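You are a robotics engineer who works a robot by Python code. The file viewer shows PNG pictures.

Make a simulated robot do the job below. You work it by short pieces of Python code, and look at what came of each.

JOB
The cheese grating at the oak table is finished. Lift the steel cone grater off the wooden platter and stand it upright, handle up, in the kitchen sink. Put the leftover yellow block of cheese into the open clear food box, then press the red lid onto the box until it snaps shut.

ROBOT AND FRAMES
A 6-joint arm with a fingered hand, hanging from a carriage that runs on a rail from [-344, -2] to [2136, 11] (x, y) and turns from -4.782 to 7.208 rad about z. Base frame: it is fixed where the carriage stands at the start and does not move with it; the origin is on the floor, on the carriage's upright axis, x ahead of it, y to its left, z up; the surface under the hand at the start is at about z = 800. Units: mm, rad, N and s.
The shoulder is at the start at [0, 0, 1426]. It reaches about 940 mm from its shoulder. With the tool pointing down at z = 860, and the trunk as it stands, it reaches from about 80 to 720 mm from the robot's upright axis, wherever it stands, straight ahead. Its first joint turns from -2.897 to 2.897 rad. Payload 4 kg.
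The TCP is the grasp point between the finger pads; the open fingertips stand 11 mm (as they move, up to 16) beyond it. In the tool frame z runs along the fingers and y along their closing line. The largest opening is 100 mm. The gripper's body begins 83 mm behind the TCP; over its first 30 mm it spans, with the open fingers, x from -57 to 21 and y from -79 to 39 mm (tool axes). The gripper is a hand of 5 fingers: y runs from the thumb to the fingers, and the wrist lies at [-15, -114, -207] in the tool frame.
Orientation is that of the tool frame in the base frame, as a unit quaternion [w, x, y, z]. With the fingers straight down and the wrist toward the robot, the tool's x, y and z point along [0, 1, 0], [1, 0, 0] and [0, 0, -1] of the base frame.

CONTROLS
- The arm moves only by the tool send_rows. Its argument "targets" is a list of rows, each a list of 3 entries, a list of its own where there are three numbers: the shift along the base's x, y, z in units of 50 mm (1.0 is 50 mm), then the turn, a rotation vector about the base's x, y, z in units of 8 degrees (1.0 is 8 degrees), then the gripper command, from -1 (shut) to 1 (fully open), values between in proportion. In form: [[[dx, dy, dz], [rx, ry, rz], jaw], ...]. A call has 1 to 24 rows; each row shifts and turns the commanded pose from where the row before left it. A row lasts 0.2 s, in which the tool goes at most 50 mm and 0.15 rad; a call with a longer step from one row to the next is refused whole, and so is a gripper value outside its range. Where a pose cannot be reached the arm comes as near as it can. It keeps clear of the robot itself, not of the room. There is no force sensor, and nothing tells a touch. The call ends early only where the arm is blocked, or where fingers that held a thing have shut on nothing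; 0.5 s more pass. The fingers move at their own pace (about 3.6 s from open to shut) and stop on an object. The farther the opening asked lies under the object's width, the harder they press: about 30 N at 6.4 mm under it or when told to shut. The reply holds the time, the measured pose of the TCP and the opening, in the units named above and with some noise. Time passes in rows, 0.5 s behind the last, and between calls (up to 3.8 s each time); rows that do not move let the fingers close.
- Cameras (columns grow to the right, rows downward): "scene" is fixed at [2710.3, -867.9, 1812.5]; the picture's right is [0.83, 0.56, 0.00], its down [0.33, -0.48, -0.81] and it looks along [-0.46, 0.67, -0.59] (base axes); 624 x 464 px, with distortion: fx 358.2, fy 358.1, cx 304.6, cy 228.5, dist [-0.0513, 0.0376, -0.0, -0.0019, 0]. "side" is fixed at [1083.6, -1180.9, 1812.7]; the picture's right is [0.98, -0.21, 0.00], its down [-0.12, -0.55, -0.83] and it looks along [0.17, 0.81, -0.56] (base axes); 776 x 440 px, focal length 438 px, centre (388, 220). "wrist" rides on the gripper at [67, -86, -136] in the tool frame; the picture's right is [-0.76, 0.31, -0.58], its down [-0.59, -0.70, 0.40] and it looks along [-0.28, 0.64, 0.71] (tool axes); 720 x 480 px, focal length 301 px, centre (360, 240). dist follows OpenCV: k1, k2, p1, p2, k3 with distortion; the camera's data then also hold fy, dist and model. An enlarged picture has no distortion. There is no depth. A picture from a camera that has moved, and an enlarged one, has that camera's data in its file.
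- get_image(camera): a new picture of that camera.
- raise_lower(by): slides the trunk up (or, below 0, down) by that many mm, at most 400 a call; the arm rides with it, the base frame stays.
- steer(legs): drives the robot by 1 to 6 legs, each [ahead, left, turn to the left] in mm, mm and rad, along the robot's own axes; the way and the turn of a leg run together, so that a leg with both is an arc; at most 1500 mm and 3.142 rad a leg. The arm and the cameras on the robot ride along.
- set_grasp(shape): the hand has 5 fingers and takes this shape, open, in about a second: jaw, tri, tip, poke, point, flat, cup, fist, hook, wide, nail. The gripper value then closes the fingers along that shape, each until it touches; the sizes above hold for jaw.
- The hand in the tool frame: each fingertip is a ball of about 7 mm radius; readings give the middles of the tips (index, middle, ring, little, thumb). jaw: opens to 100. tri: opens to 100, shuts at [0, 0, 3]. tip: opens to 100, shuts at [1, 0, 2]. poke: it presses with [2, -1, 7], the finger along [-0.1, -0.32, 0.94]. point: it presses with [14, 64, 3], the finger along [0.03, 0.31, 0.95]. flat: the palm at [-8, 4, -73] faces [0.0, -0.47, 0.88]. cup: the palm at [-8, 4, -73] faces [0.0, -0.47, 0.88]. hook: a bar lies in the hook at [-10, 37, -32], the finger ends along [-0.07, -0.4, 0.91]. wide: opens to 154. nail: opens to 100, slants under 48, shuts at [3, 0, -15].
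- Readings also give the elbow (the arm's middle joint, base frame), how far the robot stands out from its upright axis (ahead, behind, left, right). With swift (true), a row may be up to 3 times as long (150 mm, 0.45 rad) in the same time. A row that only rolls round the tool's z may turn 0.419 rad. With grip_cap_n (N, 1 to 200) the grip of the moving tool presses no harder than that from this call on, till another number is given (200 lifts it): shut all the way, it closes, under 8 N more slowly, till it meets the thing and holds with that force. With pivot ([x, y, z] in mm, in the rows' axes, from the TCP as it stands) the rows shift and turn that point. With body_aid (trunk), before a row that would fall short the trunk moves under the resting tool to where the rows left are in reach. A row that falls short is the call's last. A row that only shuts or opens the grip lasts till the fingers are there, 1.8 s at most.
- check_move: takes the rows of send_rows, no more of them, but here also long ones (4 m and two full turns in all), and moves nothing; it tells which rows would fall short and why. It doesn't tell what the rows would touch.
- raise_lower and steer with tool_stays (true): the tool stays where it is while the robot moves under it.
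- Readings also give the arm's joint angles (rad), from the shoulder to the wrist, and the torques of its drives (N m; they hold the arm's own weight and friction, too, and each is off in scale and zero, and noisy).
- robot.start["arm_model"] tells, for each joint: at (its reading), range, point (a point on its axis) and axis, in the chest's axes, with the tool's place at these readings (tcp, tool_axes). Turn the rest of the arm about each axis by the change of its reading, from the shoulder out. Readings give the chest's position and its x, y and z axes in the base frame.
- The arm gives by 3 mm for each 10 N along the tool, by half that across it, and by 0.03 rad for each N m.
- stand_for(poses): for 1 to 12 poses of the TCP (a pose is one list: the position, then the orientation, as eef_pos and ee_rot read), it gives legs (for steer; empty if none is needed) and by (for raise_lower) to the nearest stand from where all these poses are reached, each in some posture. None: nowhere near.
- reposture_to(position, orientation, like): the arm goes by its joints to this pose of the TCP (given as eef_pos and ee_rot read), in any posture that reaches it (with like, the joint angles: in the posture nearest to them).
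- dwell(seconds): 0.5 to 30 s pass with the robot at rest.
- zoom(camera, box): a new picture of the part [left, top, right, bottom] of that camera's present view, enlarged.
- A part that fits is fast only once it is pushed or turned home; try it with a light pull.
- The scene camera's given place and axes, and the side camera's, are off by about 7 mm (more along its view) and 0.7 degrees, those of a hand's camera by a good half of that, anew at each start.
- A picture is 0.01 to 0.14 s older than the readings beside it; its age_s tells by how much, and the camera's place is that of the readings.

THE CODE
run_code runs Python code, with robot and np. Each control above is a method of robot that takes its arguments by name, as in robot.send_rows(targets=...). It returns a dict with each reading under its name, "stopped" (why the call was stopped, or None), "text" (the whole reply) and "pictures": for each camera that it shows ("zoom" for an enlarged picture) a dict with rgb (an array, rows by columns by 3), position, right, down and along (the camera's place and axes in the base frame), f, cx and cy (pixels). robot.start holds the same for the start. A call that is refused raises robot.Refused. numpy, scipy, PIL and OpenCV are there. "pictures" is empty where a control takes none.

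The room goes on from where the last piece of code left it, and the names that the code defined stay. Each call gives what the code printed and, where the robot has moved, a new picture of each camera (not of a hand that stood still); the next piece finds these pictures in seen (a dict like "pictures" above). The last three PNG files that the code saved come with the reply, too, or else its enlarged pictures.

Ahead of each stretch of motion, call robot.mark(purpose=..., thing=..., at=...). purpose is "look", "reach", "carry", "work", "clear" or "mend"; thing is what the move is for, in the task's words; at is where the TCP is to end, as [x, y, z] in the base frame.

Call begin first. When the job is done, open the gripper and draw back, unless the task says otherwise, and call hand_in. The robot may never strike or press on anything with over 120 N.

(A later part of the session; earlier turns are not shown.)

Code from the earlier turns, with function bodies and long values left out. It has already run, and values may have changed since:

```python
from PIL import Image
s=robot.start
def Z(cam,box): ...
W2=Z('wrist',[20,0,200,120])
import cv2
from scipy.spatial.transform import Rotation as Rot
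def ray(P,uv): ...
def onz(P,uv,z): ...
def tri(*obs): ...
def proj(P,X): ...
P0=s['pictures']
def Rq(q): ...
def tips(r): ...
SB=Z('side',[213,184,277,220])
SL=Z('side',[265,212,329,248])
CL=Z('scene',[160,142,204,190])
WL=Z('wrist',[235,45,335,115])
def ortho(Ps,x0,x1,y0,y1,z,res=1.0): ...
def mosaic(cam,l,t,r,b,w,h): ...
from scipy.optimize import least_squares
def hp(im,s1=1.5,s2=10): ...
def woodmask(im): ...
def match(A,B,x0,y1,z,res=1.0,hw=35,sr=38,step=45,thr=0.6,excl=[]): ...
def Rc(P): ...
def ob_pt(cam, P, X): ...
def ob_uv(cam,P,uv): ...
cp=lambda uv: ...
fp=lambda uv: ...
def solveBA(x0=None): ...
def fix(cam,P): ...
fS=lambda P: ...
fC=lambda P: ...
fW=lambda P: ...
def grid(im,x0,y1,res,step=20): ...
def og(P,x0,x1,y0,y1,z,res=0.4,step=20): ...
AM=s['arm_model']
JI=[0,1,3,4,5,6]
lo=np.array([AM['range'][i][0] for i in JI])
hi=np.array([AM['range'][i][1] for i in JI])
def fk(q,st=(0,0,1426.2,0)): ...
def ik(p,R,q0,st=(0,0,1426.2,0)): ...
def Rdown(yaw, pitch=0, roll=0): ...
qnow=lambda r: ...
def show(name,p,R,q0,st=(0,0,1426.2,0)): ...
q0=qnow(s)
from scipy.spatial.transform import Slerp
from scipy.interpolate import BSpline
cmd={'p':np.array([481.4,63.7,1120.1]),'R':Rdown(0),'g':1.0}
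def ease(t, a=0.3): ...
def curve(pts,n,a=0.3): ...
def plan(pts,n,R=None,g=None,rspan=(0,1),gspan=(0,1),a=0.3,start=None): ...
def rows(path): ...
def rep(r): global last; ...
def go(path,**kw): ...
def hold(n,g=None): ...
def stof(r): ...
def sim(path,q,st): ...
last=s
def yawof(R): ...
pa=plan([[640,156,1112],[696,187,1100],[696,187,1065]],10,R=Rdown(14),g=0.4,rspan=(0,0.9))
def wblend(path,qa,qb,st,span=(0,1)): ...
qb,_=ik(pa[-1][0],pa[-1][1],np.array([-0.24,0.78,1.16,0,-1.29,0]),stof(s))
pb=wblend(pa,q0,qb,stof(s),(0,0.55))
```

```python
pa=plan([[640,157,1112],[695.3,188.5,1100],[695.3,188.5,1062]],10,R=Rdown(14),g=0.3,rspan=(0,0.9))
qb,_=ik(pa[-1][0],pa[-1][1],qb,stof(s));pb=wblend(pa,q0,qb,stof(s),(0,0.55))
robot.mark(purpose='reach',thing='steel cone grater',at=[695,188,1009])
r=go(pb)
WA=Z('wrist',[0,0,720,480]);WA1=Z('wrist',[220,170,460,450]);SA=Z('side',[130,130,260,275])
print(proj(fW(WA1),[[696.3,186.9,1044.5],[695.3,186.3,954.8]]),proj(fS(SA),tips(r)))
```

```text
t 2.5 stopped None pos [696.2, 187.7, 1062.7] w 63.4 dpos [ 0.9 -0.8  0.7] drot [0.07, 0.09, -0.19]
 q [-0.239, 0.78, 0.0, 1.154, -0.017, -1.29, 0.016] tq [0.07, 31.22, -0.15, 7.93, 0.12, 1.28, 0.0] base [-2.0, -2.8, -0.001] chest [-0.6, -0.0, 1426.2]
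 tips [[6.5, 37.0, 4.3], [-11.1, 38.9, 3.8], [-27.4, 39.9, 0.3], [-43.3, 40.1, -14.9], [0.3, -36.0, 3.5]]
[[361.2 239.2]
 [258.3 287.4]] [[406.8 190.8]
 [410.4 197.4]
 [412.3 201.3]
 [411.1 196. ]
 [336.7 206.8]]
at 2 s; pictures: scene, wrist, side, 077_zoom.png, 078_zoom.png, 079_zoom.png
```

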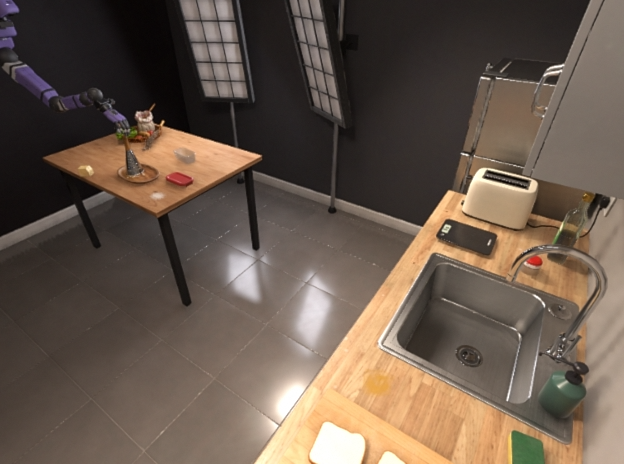

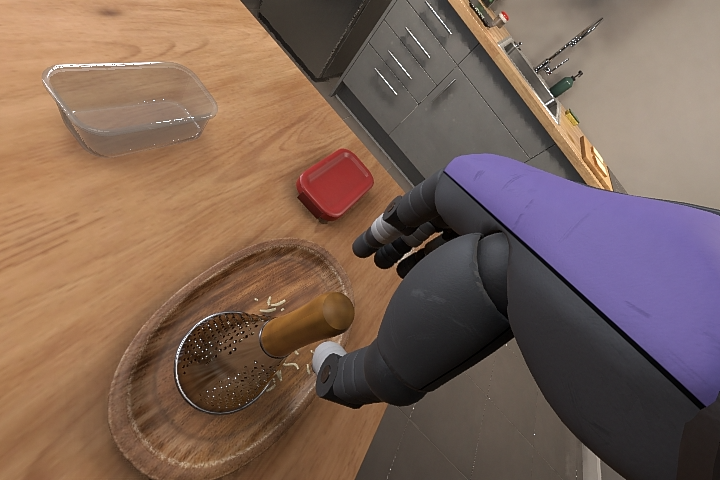

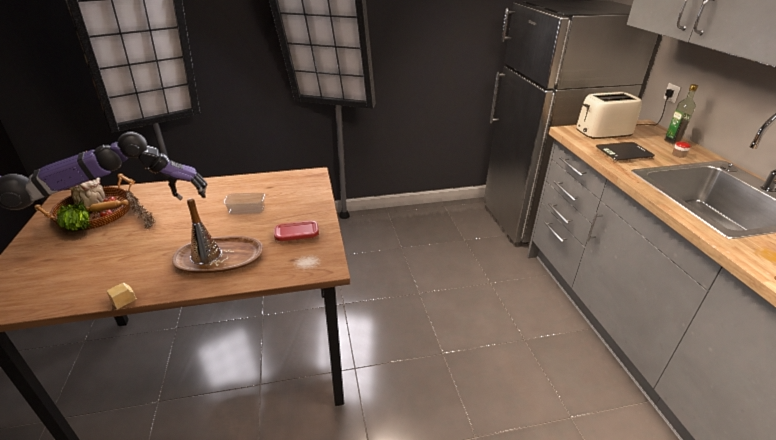

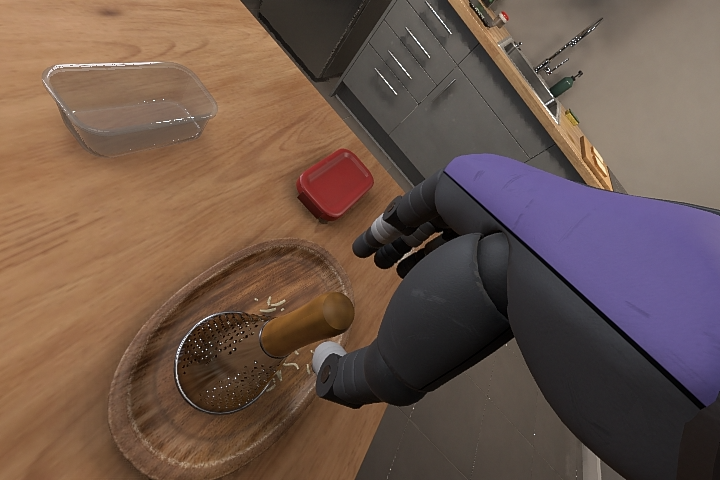

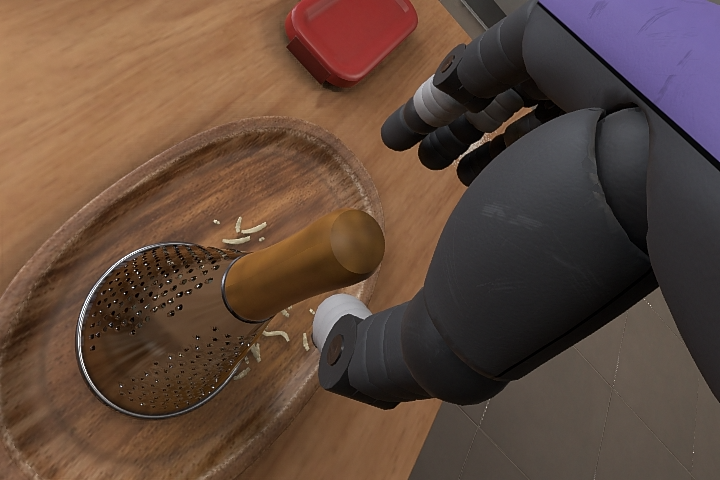

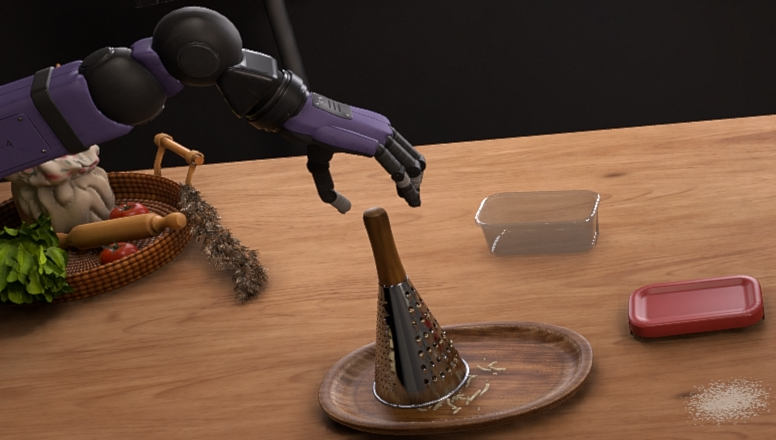

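```python
WAB=Z('wrist',[30,40,230,170]);WAL=Z('wrist',[275,142,395,228])
MWA=mosaic('wrist',0,0,400,480,360,240)
r=go(plan([[695.0,188.8,1009]],5,g=-0.05))
r=go(hold(1,g=-1))
WG=Z('wrist',[220,170,460,450]);SG=Z('side',[150,160,240,275]);CG=Z('scene',[90,110,170,185])
```

```text
t 4.0 stopped None pos [695.7, 186.7, 1009.1] w 47.3 dpos [ 0.7 -2.1  0.1] drot [0.07, 0.09, -0.19]
 q [-0.239, 0.744, 0.0, 1.056, -0.012, -1.155, 0.01] tq [0.2, 31.98, -0.25, 7.99, -0.13, 1.27, 0.06] base [-2.0, -2.8, -0.001] chest [-0.6, -0.0, 1426.2]
 tips [[6.0, 30.3, 3.6], [-11.1, 30.4, 2.8], [-26.9, 31.9, 0.1], [-43.5, 32.5, -11.9], [0.0, -31.9, 2.2]]
t 6.6 stopped None pos [695.6, 186.7, 1009.2] w 9.8 dpos [ 0.6 -2.1  0.2] drot [0.07, 0.09, -0.19]
 q [-0.239, 0.744, 0.0, 1.056, -0.01, -1.155, 0.009] tq [0.08, 32.7, -0.31, 7.72, 0.08, 1.12, 0.04] base [-2.0, -2.8, -0.001] chest [-0.6, -0.0, 1426.2]
 tips [[7.4, 12.3, 3.2], [-12.4, 14.8, 5.3], [-26.9, 7.8, 0.0], [-43.3, 9.9, -11.5], [-0.6, -15.9, 1.4]]
at 7 s; pictures: scene, wrist, side, 091_zoom.png, 092_zoom.png, 093_zoom.png
```

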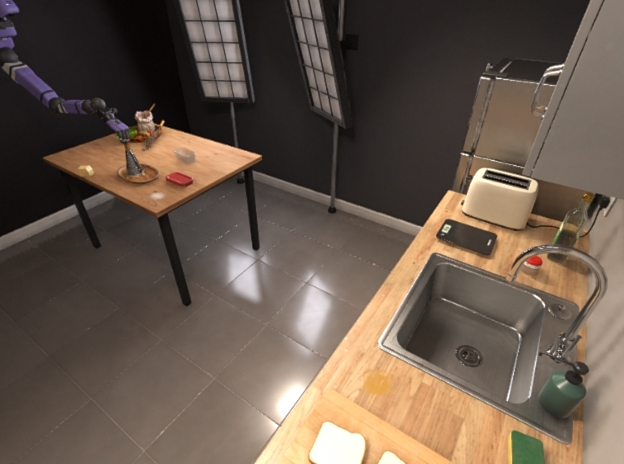

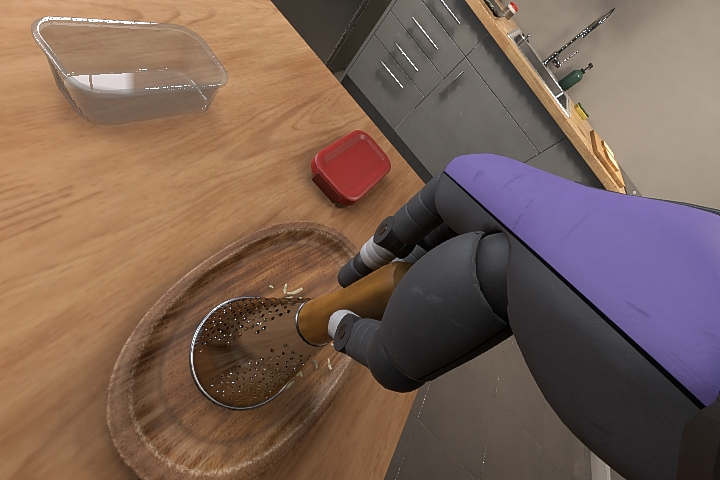

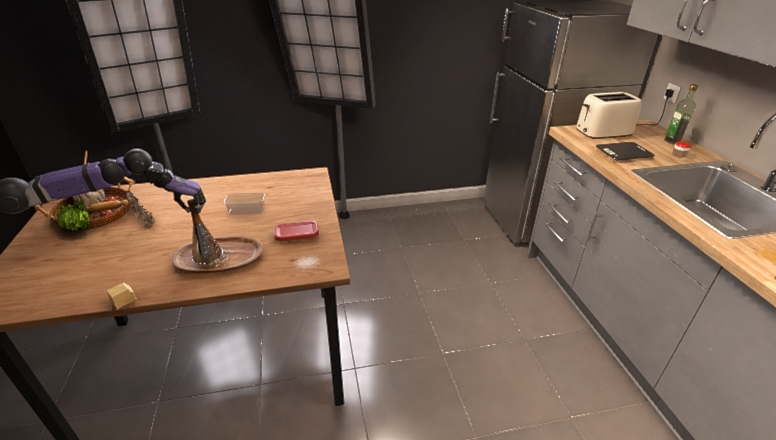

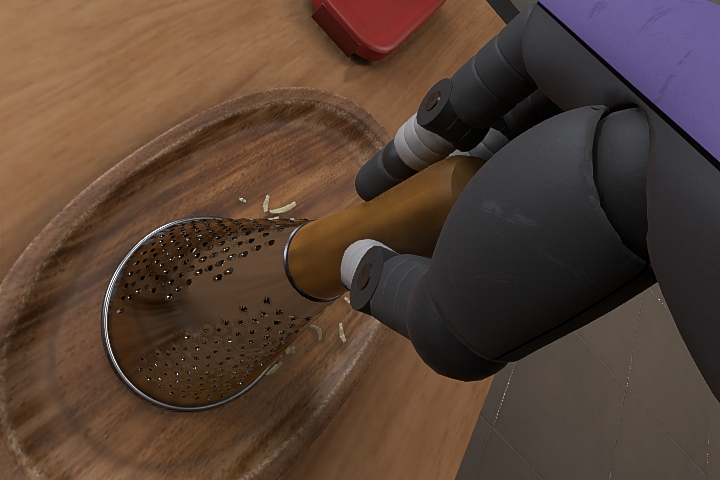

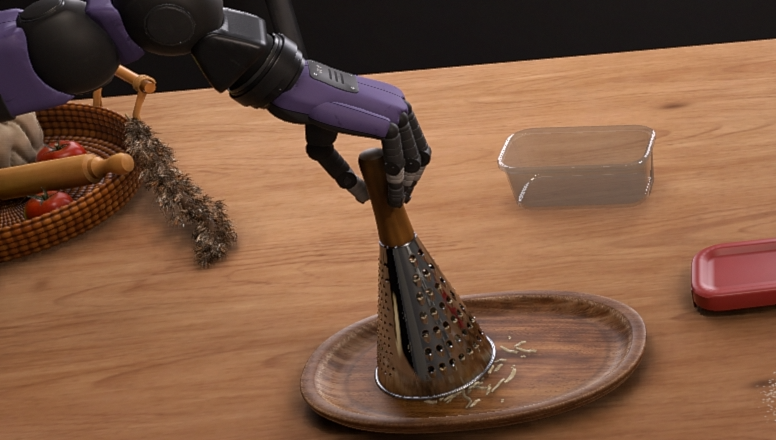

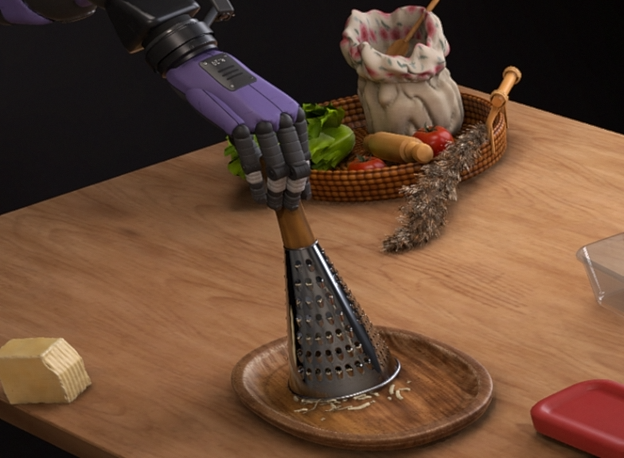

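```python
pa=plan([[695.0,188.8,1158]],9)
qa=qnow(last)
qb=sim(pa,qa,stof(last))
c=robot.check_move(targets=rows(pa))['text'];print(c)
if c.startswith('every'):
    robot.mark(purpose='carry',thing='steel cone grater',at=[2680,165,940])
    r=go(pa)
    WG2=Z('wrist',[220,170,460,450]);SG=Z('side',[130,110,230,275]);CG=Z('scene',[80,90,170,185])
```

```text
0 [ 695.   188.8 1013.4] [-0.25, 0.74, 1.07, -0.0, -1.17, 0.0] err 0.0 elbow [ 270.2   67.5 1178.6] w [ 514.2  128.2 1201.7]
1 [ 695.   188.8 1026.5] [-0.25, 0.75, 1.09, -0.0, -1.2, 0.0] err 0.0 elbow [ 271.8   67.8 1180.4] w [ 514.8  128.4 1212.2]
2 [ 695.   188.8 1048. ] [-0.25, 0.76, 1.14, -0.0, -1.25, 0.0] err 0.0 elbow [ 275.    68.7 1184.3] w [ 516.1  128.7 1229.7]
3 [ 695.   188.8 1071.7] [-0.25, 0.78, 1.17, -0.0, -1.31, 0.0] err 0.0 elbow [ 279.5   69.7 1189.7] w [ 517.6  129.1 1249.2]
4 [ 695.   188.8 1095.3] [-0.25, 0.81, 1.2, -0.0, -1.37, 0.0] err 0.0 elbow [ 284.6   71.  1196.3] w [ 519.2  129.5 1268.9]
5 [ 695.   188.8 1119. ] [-0.25, 0.83, 1.23, -0.0, -1.42, 0.0] err 0.0 elbow [ 290.3   72.4 1204. ] w [ 521.   129.9 1289. ]
6 [ 695.   188.8 1140.5] [-0.24, 0.86, 1.25, -0.0, -1.46, 0.0] err 0.0 elbow [ 295.8   73.7 1212. ] w [ 522.7  130.2 1307.5]
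7 [ 695.   188.8 1153.6] [-0.24, 0.88, 1.26, -0.02, -1.49, 0.01] err 0.0 elbow [ 299.5   74.1 1217.3] w [ 523.9  129.5 1318.9]
8 [ 695.   188.8 1158. ] [-0.25, 0.88, 1.26, 0.03, -1.5, -0.03] err 0.0 elbow [ 300.3   76.2 1219.2] w [ 523.5  132.8 1322.7]
every row is in reach
fingertips at the last pose, as now bent (base frame): [[703.0, 198.0, 1155.0], [711.0, 178.0, 1153.0], [709.0, 164.0, 1158.0], [715.0, 149.0, 1170.0], [679.0, 185.0, 1156.0]]
t 9.6 stopped None pos [692.9, 188.4, 1157.7] w 0.0 dpos [-2.1 -0.4 -0.3] drot [0.0, 0.0, -0.19]
 q [-0.237, 0.878, 0.0, 1.272, -0.058, -1.504, 0.054] tq [-0.45, 34.71, -0.74, 7.7, 0.15, 1.21, 0.08] base [-2.0, -2.8, -0.001] chest [-0.7, -0.0, 1426.2]
 tips [[5.4, -2.0, -1.0], [-11.9, 20.1, 8.0], [-28.0, 3.9, 1.8], [-42.8, 3.1, -13.2], [-0.7, -9.1, 1.3]]
at 10 s; pictures: scene, wrist, side, 097_zoom.png, 098_zoom.png, 099_zoom.png
```

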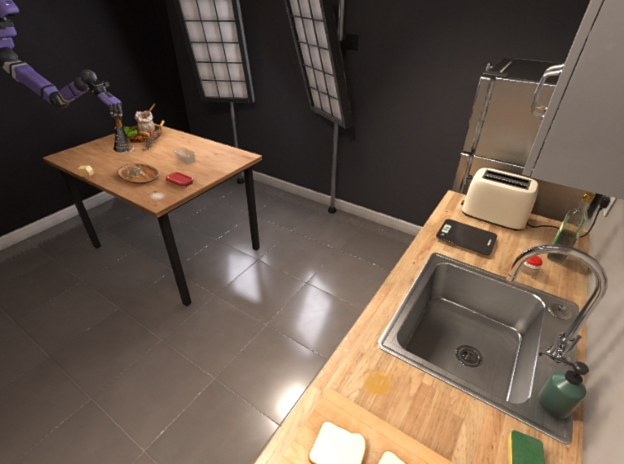

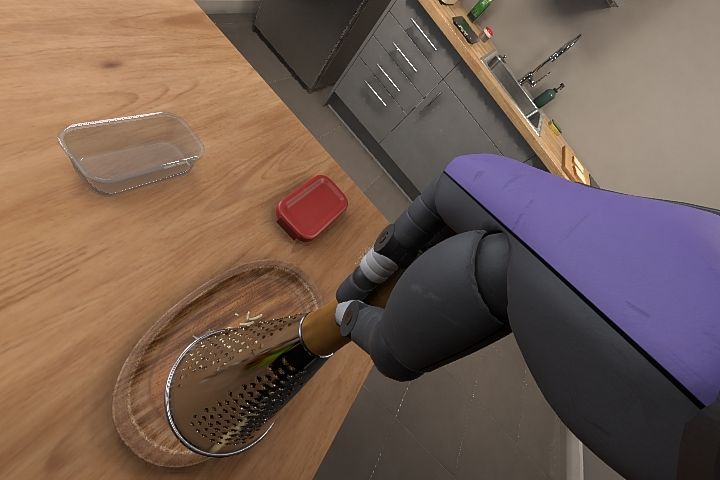

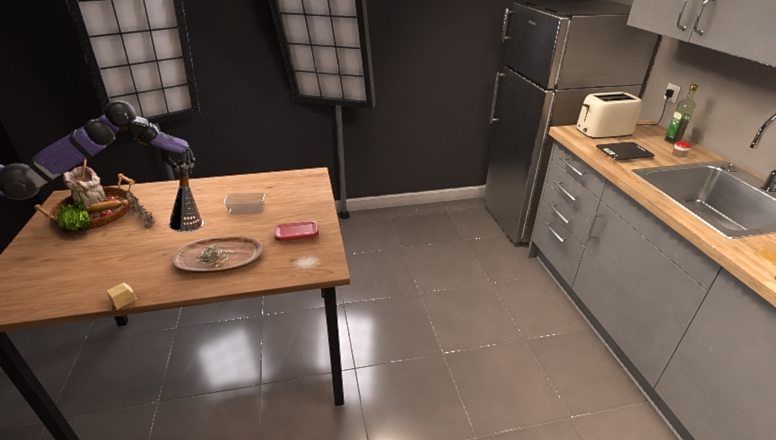

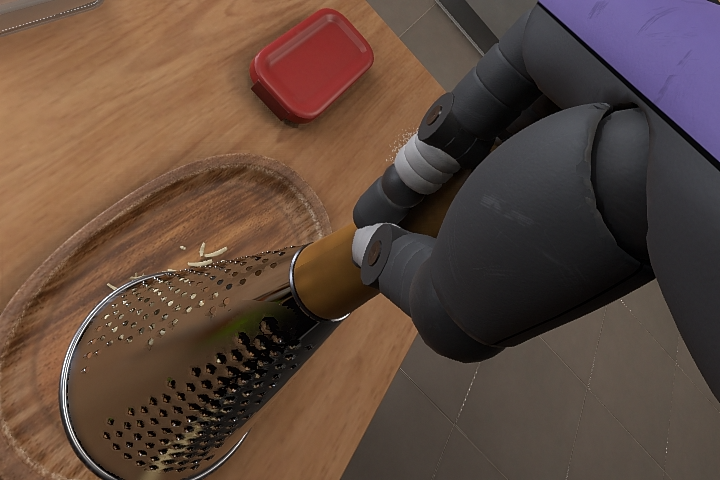

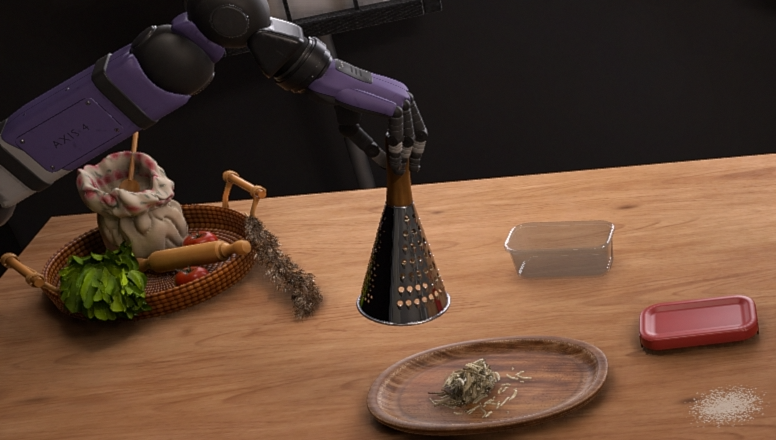

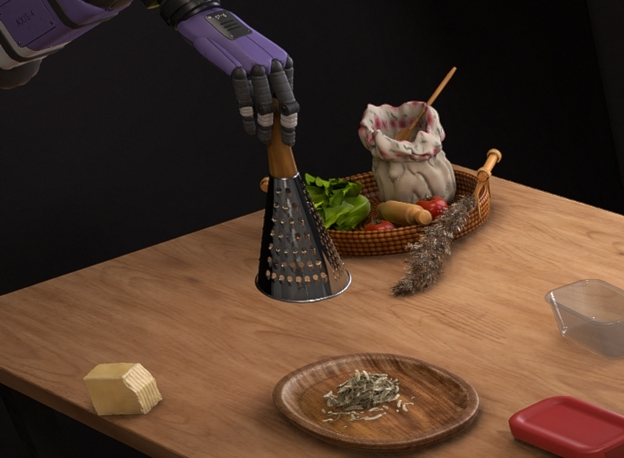

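```python
def circ(c,n,rad,m=200):
    n=n/np.linalg.norm(n);a=np.cross(n,[1,0,0]);a/=np.linalg.norm(a);b=np.cross(n,a);t=np.linspace(0,2*np.pi,m)
    return c+rad*(np.outer(np.cos(t),a)+np.outer(np.sin(t),b))
def pdist(poly,pts):
    pts=np.array(pts,float);a=poly[:-1];d=poly[1:]-a
    t=np.clip(((pts[:,None]-a)*d).sum(2)/np.maximum((d*d).sum(1),1e-12),0,1)
    v=pts[:,None]-(a+t[...,None]*d);D=np.linalg.norm(v,axis=2);i=D.argmin(1);k=np.arange(len(pts))
    return D[k,i]*np.sign(d[i,0]*v[k,i,1]-d[i,1]*v[k,i,0])
def overlay(P,polys,name,scale=1):
    im=cv2.resize(P['rgb'],None,fx=scale,fy=scale,interpolation=cv2.INTER_CUBIC).copy()
    for pl in polys:cv2.polylines(im,[np.round((proj(P,pl)*scale-0.5)*16).astype(np.int32)],False,(0,255,0),1,cv2.LINE_AA,4)
    if name:Image.fromarray(im).save(name)
    return im
b1=tri((fS(SG),(404,298)),(fC(CG),(303,279)));c1=tri((fS(SG),(400,201)),(fC(CG),(285,174)),(fW(WG2),(325,282)))
print(b1,c1);ax=c1[0]-b1[0];print(ax,np.degrees(np.arctan2(ax[:2],ax[2])))
SG3=Z('side',[150,135,225,240]);CG3=Z('scene',[95,95,150,158]);WG3=Z('wrist',[140,250,440,475])
```

```text
(array([665.1, 174.8, 965.4]), [1.8, 1.8]) (array([ 691.7,  178.9, 1103.6]), [0.9, 0.7, 0.5])
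[ 26.5   4.1 138.2] [10.9  1.7]
at 10 s; pictures: 101_zoom.png, 102_zoom.png, 103_zoom.png
```

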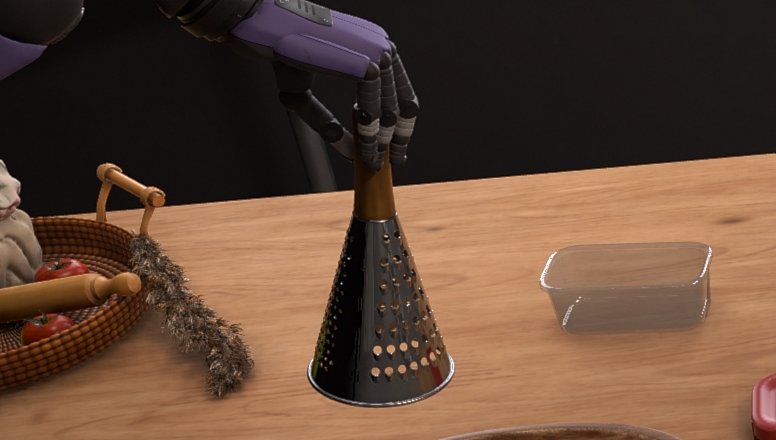

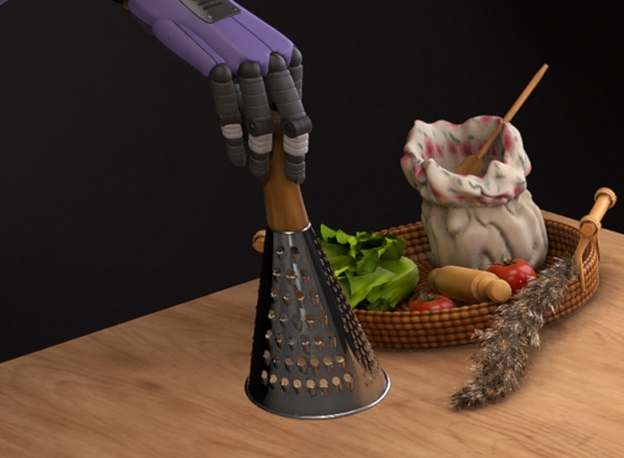

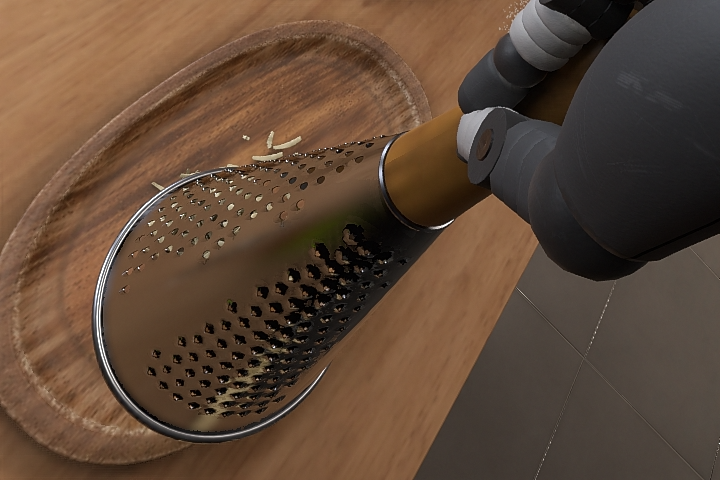

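```python
def align(a,b=np.array([0,0,1.])):
    a=a/np.linalg.norm(a);v=np.cross(a,b);return Rot.from_rotvec(v/np.linalg.norm(v)*np.arccos(a@b)).as_matrix()
obs=[(fS(SG3),[(308,372),(314,387),(333,399),(375,406),(415,401),(440,388),(453,368),(451,358),(311,360)]),
     (fC(CG3),[(246,388),(252,402),(272,413),(310,419),(350,414),(378,402),(389,385),(385,373)]),
     (fW(WG3),[(96,320),(103,272),(130,222),(170,188),(215,170),(105,370),(140,417),(200,439),(262,423),(305,395),(324,370)])]
def f(x):
    n=np.array([x[3],x[4],1.]);n/=np.linalg.norm(n);r_=[]
    for P,pts in obs:r_+=list(pdist(proj(P,circ(x[:3],n,x[5])),pts))
    r_+=list(np.cross(c1[0]-x[:3],n)*1.5)
    return r_
so=least_squares(f,np.r_[b1[0],0.19,0.03,55]);print(so.x,np.degrees(so.x[3:5]),np.abs(so.fun).max())
ax=np.array([so.x[3],so.x[4],1.])
print('collar-base',np.linalg.norm(c1[0]-so.x[:3]))
def sync(r=None):
    r=r or last;cmd['p']=np.array(r['eef_pos'],float);cmd['R']=Rq(r['ee_rot'])
sync()
Rn=Rot.from_euler('z',-2,degrees=True).as_matrix()@align(ax)@cmd['R']
pa=plan([[698,162,1162]],7,R=Rn)
sim(pa,qnow(last),stof(last))
c=robot.check_move(targets=rows(pa))['text'];print(c)
if c.startswith('every'):
    r=go(pa)
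    SG3=Z('side',[150,135,225,240]);CG3=Z('scene',[95,95,150,158]);WG4=Z('wrist',[140,250,440,475])
```

```text
[663.5 175.8 961.2   0.2   0.   54.1] [11.2  1.1] 2.777860334926233
collar-base 145.21111612639473
0 [ 693.1  187.1 1157.9] [-0.22, 0.87, 1.28, -0.15, -1.5, 0.14] err 0.5 elbow [ 299.9   68.1 1215.9] w [ 523.6  118.8 1321.5]
1 [ 693.9  183.3 1158.5] [-0.29, 0.87, 1.29, 0.41, -1.47, -0.36] err 0.0 elbow [ 293.4   88.2 1214.3] w [ 512.4  154.  1321.4]
2 [ 694.9  177.9 1159.4] [-0.28, 0.84, 1.34, 0.37, -1.44, -0.33] err 0.0 elbow [ 288.    83.7 1205.1] w [ 505.9  146.8 1315.9]
3 [ 696.   172.5 1160.3] [-0.27, 0.81, 1.38, 0.33, -1.42, -0.3] err 0.0 elbow [ 282.4   79.1 1196.5] w [ 499.5  139.8 1310.2]
4 [ 697.   167.1 1161.2] [-0.26, 0.78, 1.42, 0.3, -1.39, -0.28] err 0.0 elbow [ 276.9   74.8 1188.4] w [ 493.3  133.1 1304.6]
5 [ 697.8  163.3 1161.8] [-0.26, 0.76, 1.44, 0.28, -1.37, -0.26] err 0.0 elbow [ 272.9   71.8 1182.9] w [ 489.   128.5 1300.4]
6 [ 698.  162. 1162.] [-0.26, 0.75, 1.45, 0.28, -1.36, -0.26] err 0.0 elbow [ 271.5   70.8 1181.1] w [ 487.5  127.  1299.1]
every row is in reach
fingertips at the last pose, as now bent (base frame): [[696.0, 167.0, 1162.0], [722.0, 156.0, 1158.0], [709.0, 136.0, 1162.0], [708.0, 120.0, 1177.0], [691.0, 159.0, 1159.0]]
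t 11.4 stopped None pos [698.9, 161.4, 1162.3] w 0.0 dpos [ 0.9 -0.6  0.3] drot [0.05, -0.17, 0.35]
 q [-0.248, 0.75, 0.0, 1.457, 0.234, -1.363, -0.223] tq [-0.09, 31.48, -0.85, 7.97, -0.42, 1.61, 0.08] base [-2.0, -2.8, -0.001] chest [-0.6, 0.1, 1425.8]
 tips [[5.7, -0.4, -0.5], [-11.6, 18.2, 7.7], [-28.3, 1.1, 0.1], [-42.8, 3.1, -13.2], [1.2, -9.4, 2.1]]
at 11 s; pictures: scene, wrist, side, 106_zoom.png, 107_zoom.png, 108_zoom.png
```

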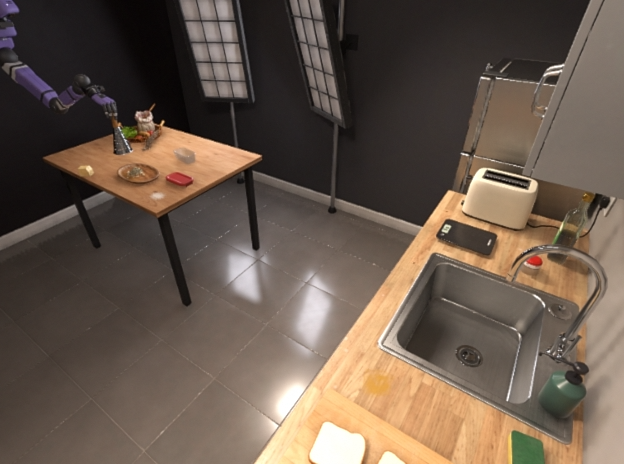

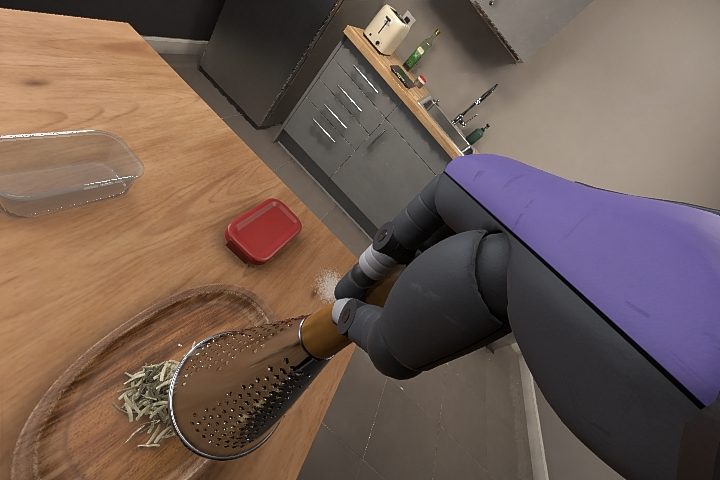

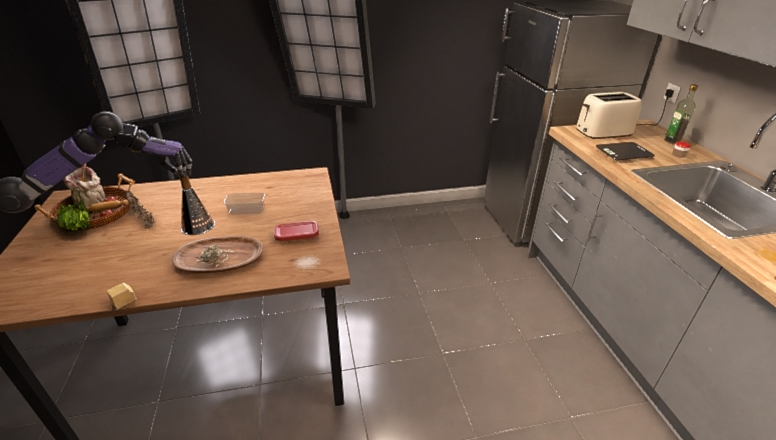

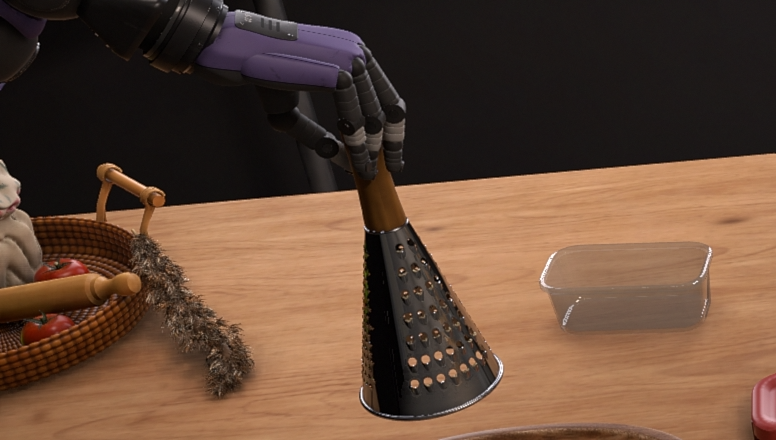

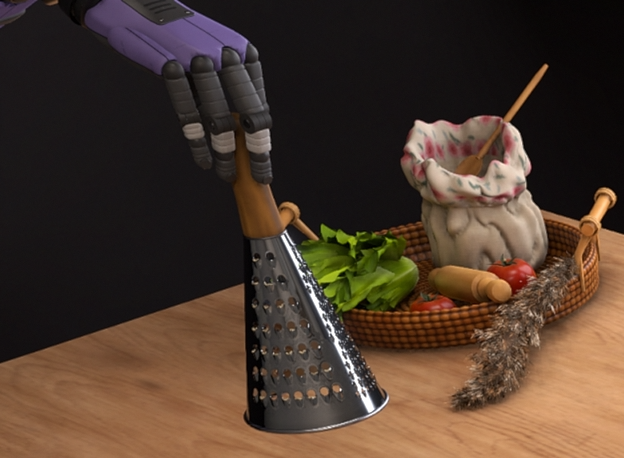

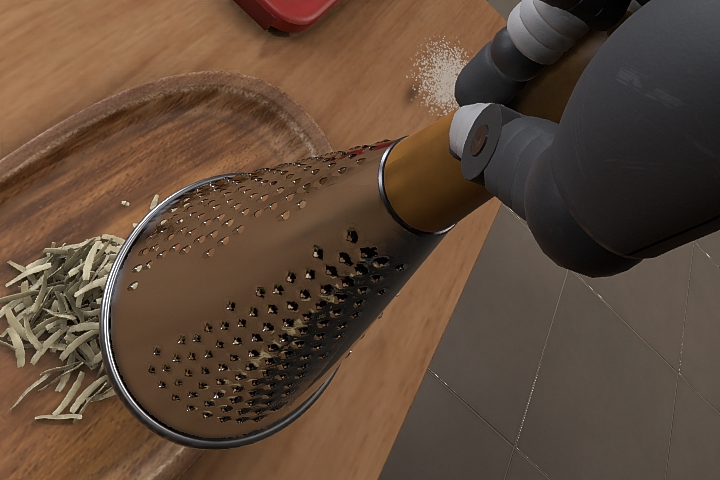

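```python
WG4b=Z('wrist',[270,250,420,370])
r=robot.dwell(seconds=1.0);rep(r)
WG5b=Z('wrist',[270,250,420,370]);WG5=Z('wrist',[140,250,440,475])
def diffim(A,B):
    a=cv2.cvtColor(A['rgb'],cv2.COLOR_RGB2GRAY);b=cv2.cvtColor(B['rgb'],cv2.COLOR_RGB2GRAY);return np.clip(np.dstack([a,b,b])*1.6,0,255).astype(np.uint8)
Image.fromarray(np.hstack([diffim(WG4,WG5),diffim(WG4b,WG5b)])).save('a.png')
```

```text
t 12.4 stopped None pos [698.6, 161.6, 1162.1] w 0.0 dpos [ 0.6 -0.4  0.1] drot [0.21, -0.15, 0.37]
 q [-0.248, 0.75, 0.0, 1.457, 0.232, -1.363, -0.222] tq [-0.05, 32.12, -0.25, 7.66, -0.28, 1.73, 0.05] base [-2.0, -2.8, -0.001] chest [-0.7, -0.0, 1425.7]
 tips [[5.7, -0.4, -0.5], [-11.6, 18.2, 7.7], [-27.9, 2.2, -0.3], [-42.8, 3.1, -13.2], [1.2, -9.4, 2.1]]
at 12 s; pictures: scene, wrist, side, a.png
```

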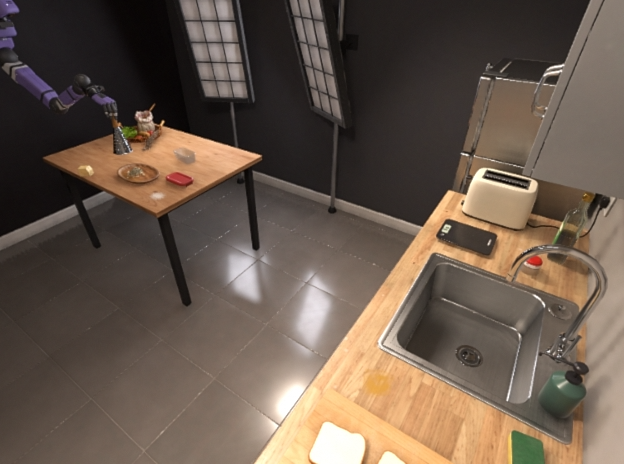

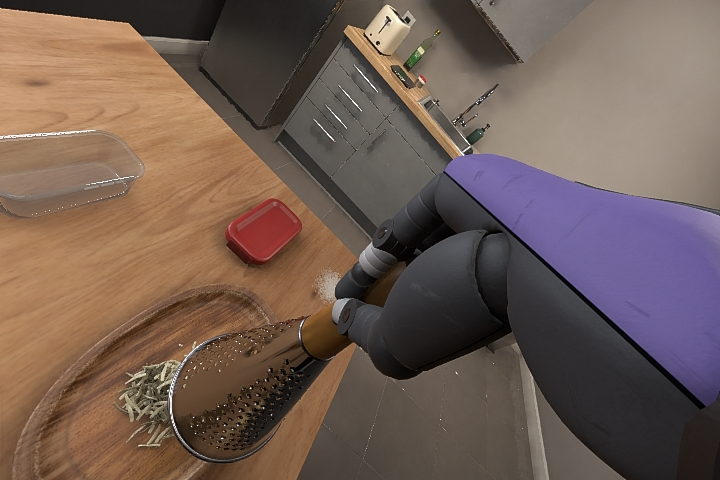

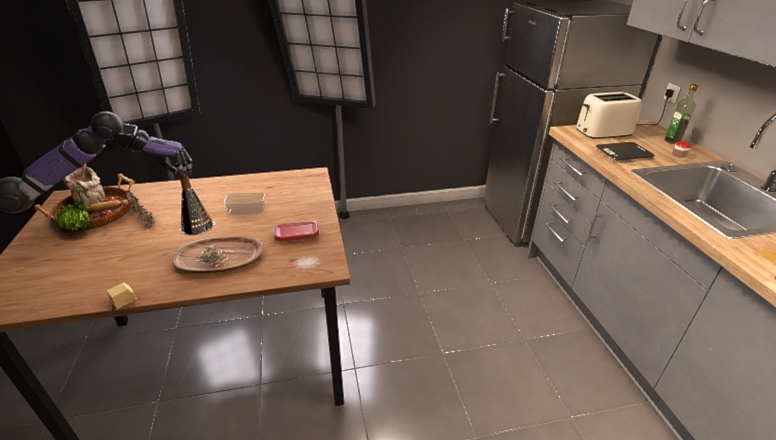

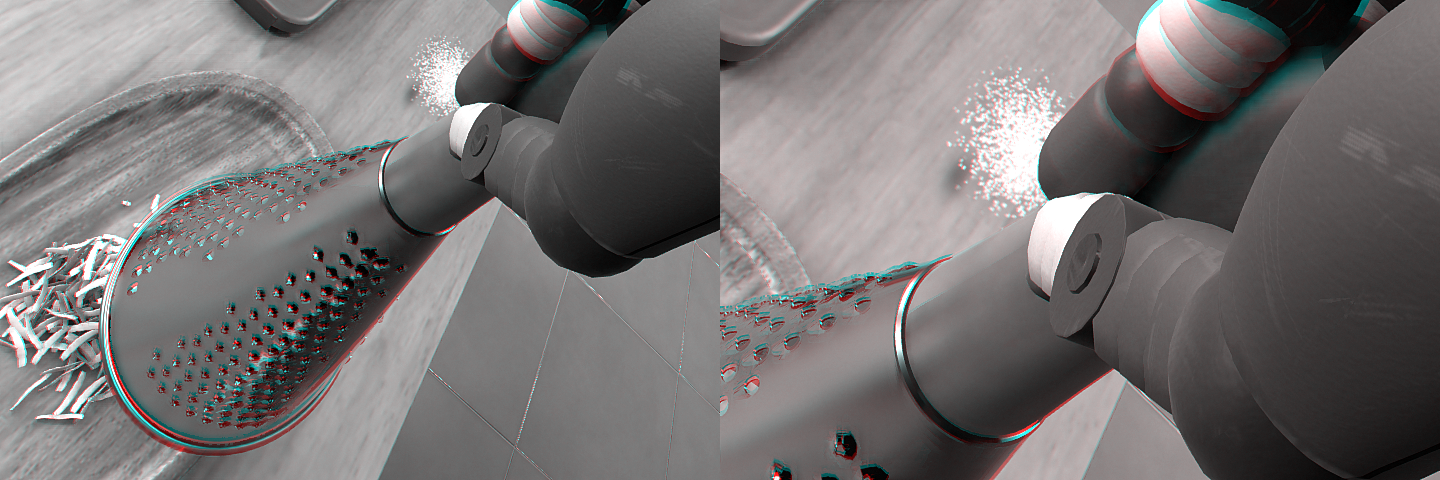

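```python
robot.mark(purpose='carry',thing='steel cone grater',at=[2672,168,940])
r=robot.steer(legs=[[430,0,0]]);rep(r);print(r['text'])
WG6b=Z('wrist',[270,250,420,370]);WG6=Z('wrist',[140,250,440,475])
Image.fromarray(np.hstack([diffim(WG5,WG6),diffim(WG5b,WG6b)])).save('a.png')
```

```text
t 15.1 stopped None pos [1123.5, 168.0, 1162.5] w 0.0 dpos [425.5   6.    0.5] drot [0.1, -0.07, 0.59]
 q [-0.248, 0.752, 0.0, 1.456, 0.23, -1.365, -0.222] tq [-0.09, 31.56, -0.43, 7.86, -0.19, 1.82, 0.05] base [428.1, 4.5, 0.009] chest [425.9, 1.2, 1424.2]
 tips [[5.7, -0.4, -0.5], [-11.6, 18.2, 7.7], [-28.2, 0.9, 1.9], [-42.8, 3.1, -13.2], [1.2, -9.4, 2.1]]
time_s: 15.1
eef_pos: [1123.5, 168.0, 1162.5]
ee_rot: [0.071, 0.624, 0.776, 0.067]
grip_width: 0.0
shape: jaw
fingertips: [[5.7, -0.4, -0.5], [-11.6, 18.2, 7.7], [-28.2, 0.9, 1.9], [-42.8, 3.1, -13.2], [1.2, -9.4, 2.1]]
joint angles: [-0.248, 0.752, 0.0, 1.456, 0.23, -1.365, -0.222]
joint torques: [-0.09, 31.56, -0.43, 7.86, -0.19, 1.82, 0.05]
elbow: [699.2, 71.2, 1181.8]
trunk travel left (down, up): [-378.0, 222.0]
robot x, y, heading: [428.1, 4.5, 0.009]
stands out: [742.0, 94.0, 222.0, 94.0]
chest position: [425.9, 1.2, 1424.2]
chest axes: [[1.0, 0.0047, -0.0002], [-0.0047, 1.0, 0.0], [0.0002, 0.0, 1.0]]
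at 15 s; pictures: scene, wrist, side, a.png
```

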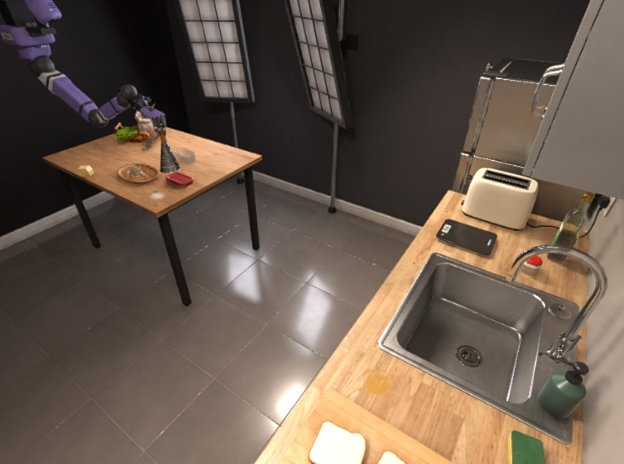

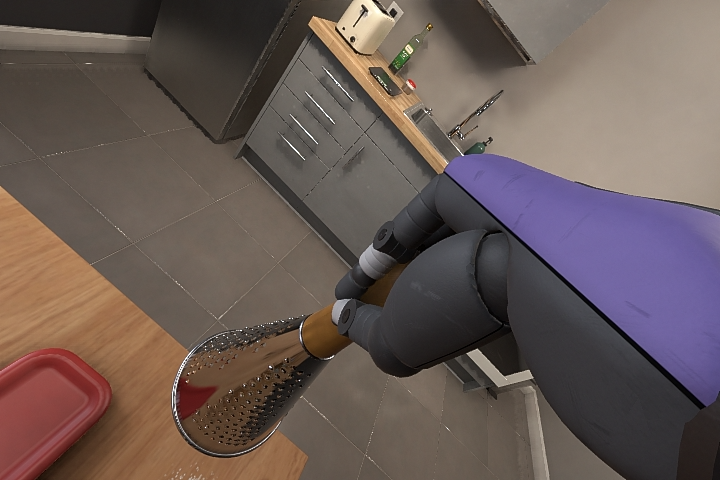

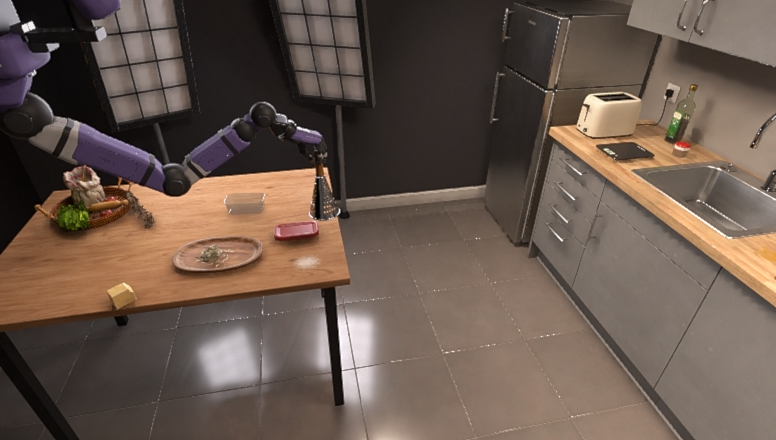

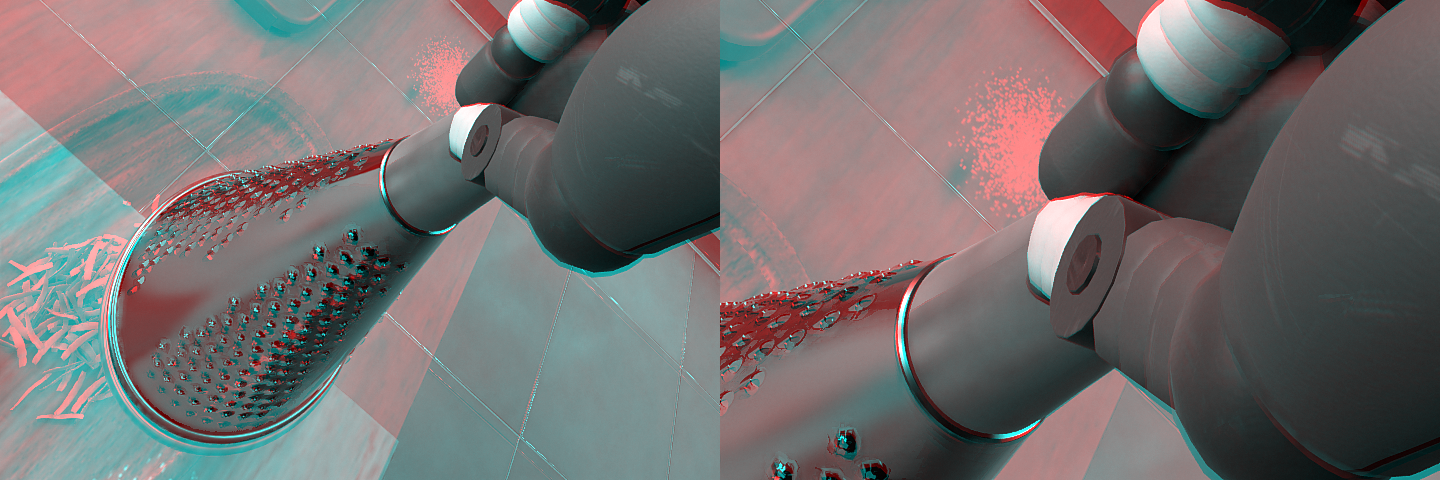

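```python
def stof(r):
    a=r['chest axes'][0];return (r['chest position'][0],r['chest position'][1],r['chest position'][2],np.arctan2(a[1],a[0]))
r=robot.steer(legs=[[1500,0,0]]);rep(r);print(r['text'])
WG7=Z('wrist',[140,250,440,475])
p=np.array(r['eef_pos'])
for cam,P in (('side',P0['side']),('scene',P0['scene'])):print(proj(fix(cam,P),[p,p-[0,0,200]]))
u=proj(fS(P0['side']),p-[0,0,100])[0];SG7=Z('side',[int(u[0]-60),int(u[1]-55),min(776,int(u[0]+60)),int(u[1]+55)])
u=proj(fC(P0['scene']),p-[0,0,110])[0];CG7=Z('scene',[int(u[0]-70),int(u[1]-60),int(u[0]+70),int(u[1]+60)])
```

```text
t 22.7 stopped None pos [2670.0, 163.9, 1162.4] w 0.0 dpos [1972.     1.9    0.4] drot [0.09, -0.0, -0.22]
 q [-0.248, 0.752, 0.0, 1.456, 0.23, -1.365, -0.222] tq [0.0, 31.81, -0.97, 7.84, -0.46, 1.74, 0.07] base [1974.8, 10.8, -0.013] chest [1968.6, 9.1, 1425.6]
 tips [[5.7, -0.4, -0.5], [-11.6, 18.2, 7.7], [-27.1, 0.6, 1.1], [-42.8, 3.1, -13.2], [1.2, -9.4, 2.1]]
time_s: 22.7
eef_pos: [2670.0, 163.9, 1162.4]
ee_rot: [0.071, 0.629, 0.771, 0.066]
grip_width: 0.0
shape: jaw
fingertips: [[5.7, -0.4, -0.5], [-11.6, 18.2, 7.7], [-27.1, 0.6, 1.1], [-42.8, 3.1, -13.2], [1.2, -9.4, 2.1]]
joint angles: [-0.248, 0.752, 0.0, 1.456, 0.23, -1.365, -0.222]
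joint torques: [0.0, 31.81, -0.97, 7.84, -0.46, 1.74, 0.07]
elbow: [2242.5, 75.1, 1180.7]
trunk travel left (down, up): [-378.0, 222.0]
robot x, y, heading: [1974.8, 10.8, -0.013]
stands out: [742.0, 94.0, 222.0, 94.0]
chest position: [1968.6, 9.1, 1425.6]
chest axes: [[0.9999, -0.0111, -0.0003], [0.0111, 0.9999, -0.0002], [0.0003, 0.0002, 1.0]]
[[710.8 128. ]
 [690.9 173.1]]
[[482.1 233.6]
 [465.3 280.5]]
at 23 s; pictures: scene, wrist, side, 120_zoom.png, 121_zoom.png, 122_zoom.png
```

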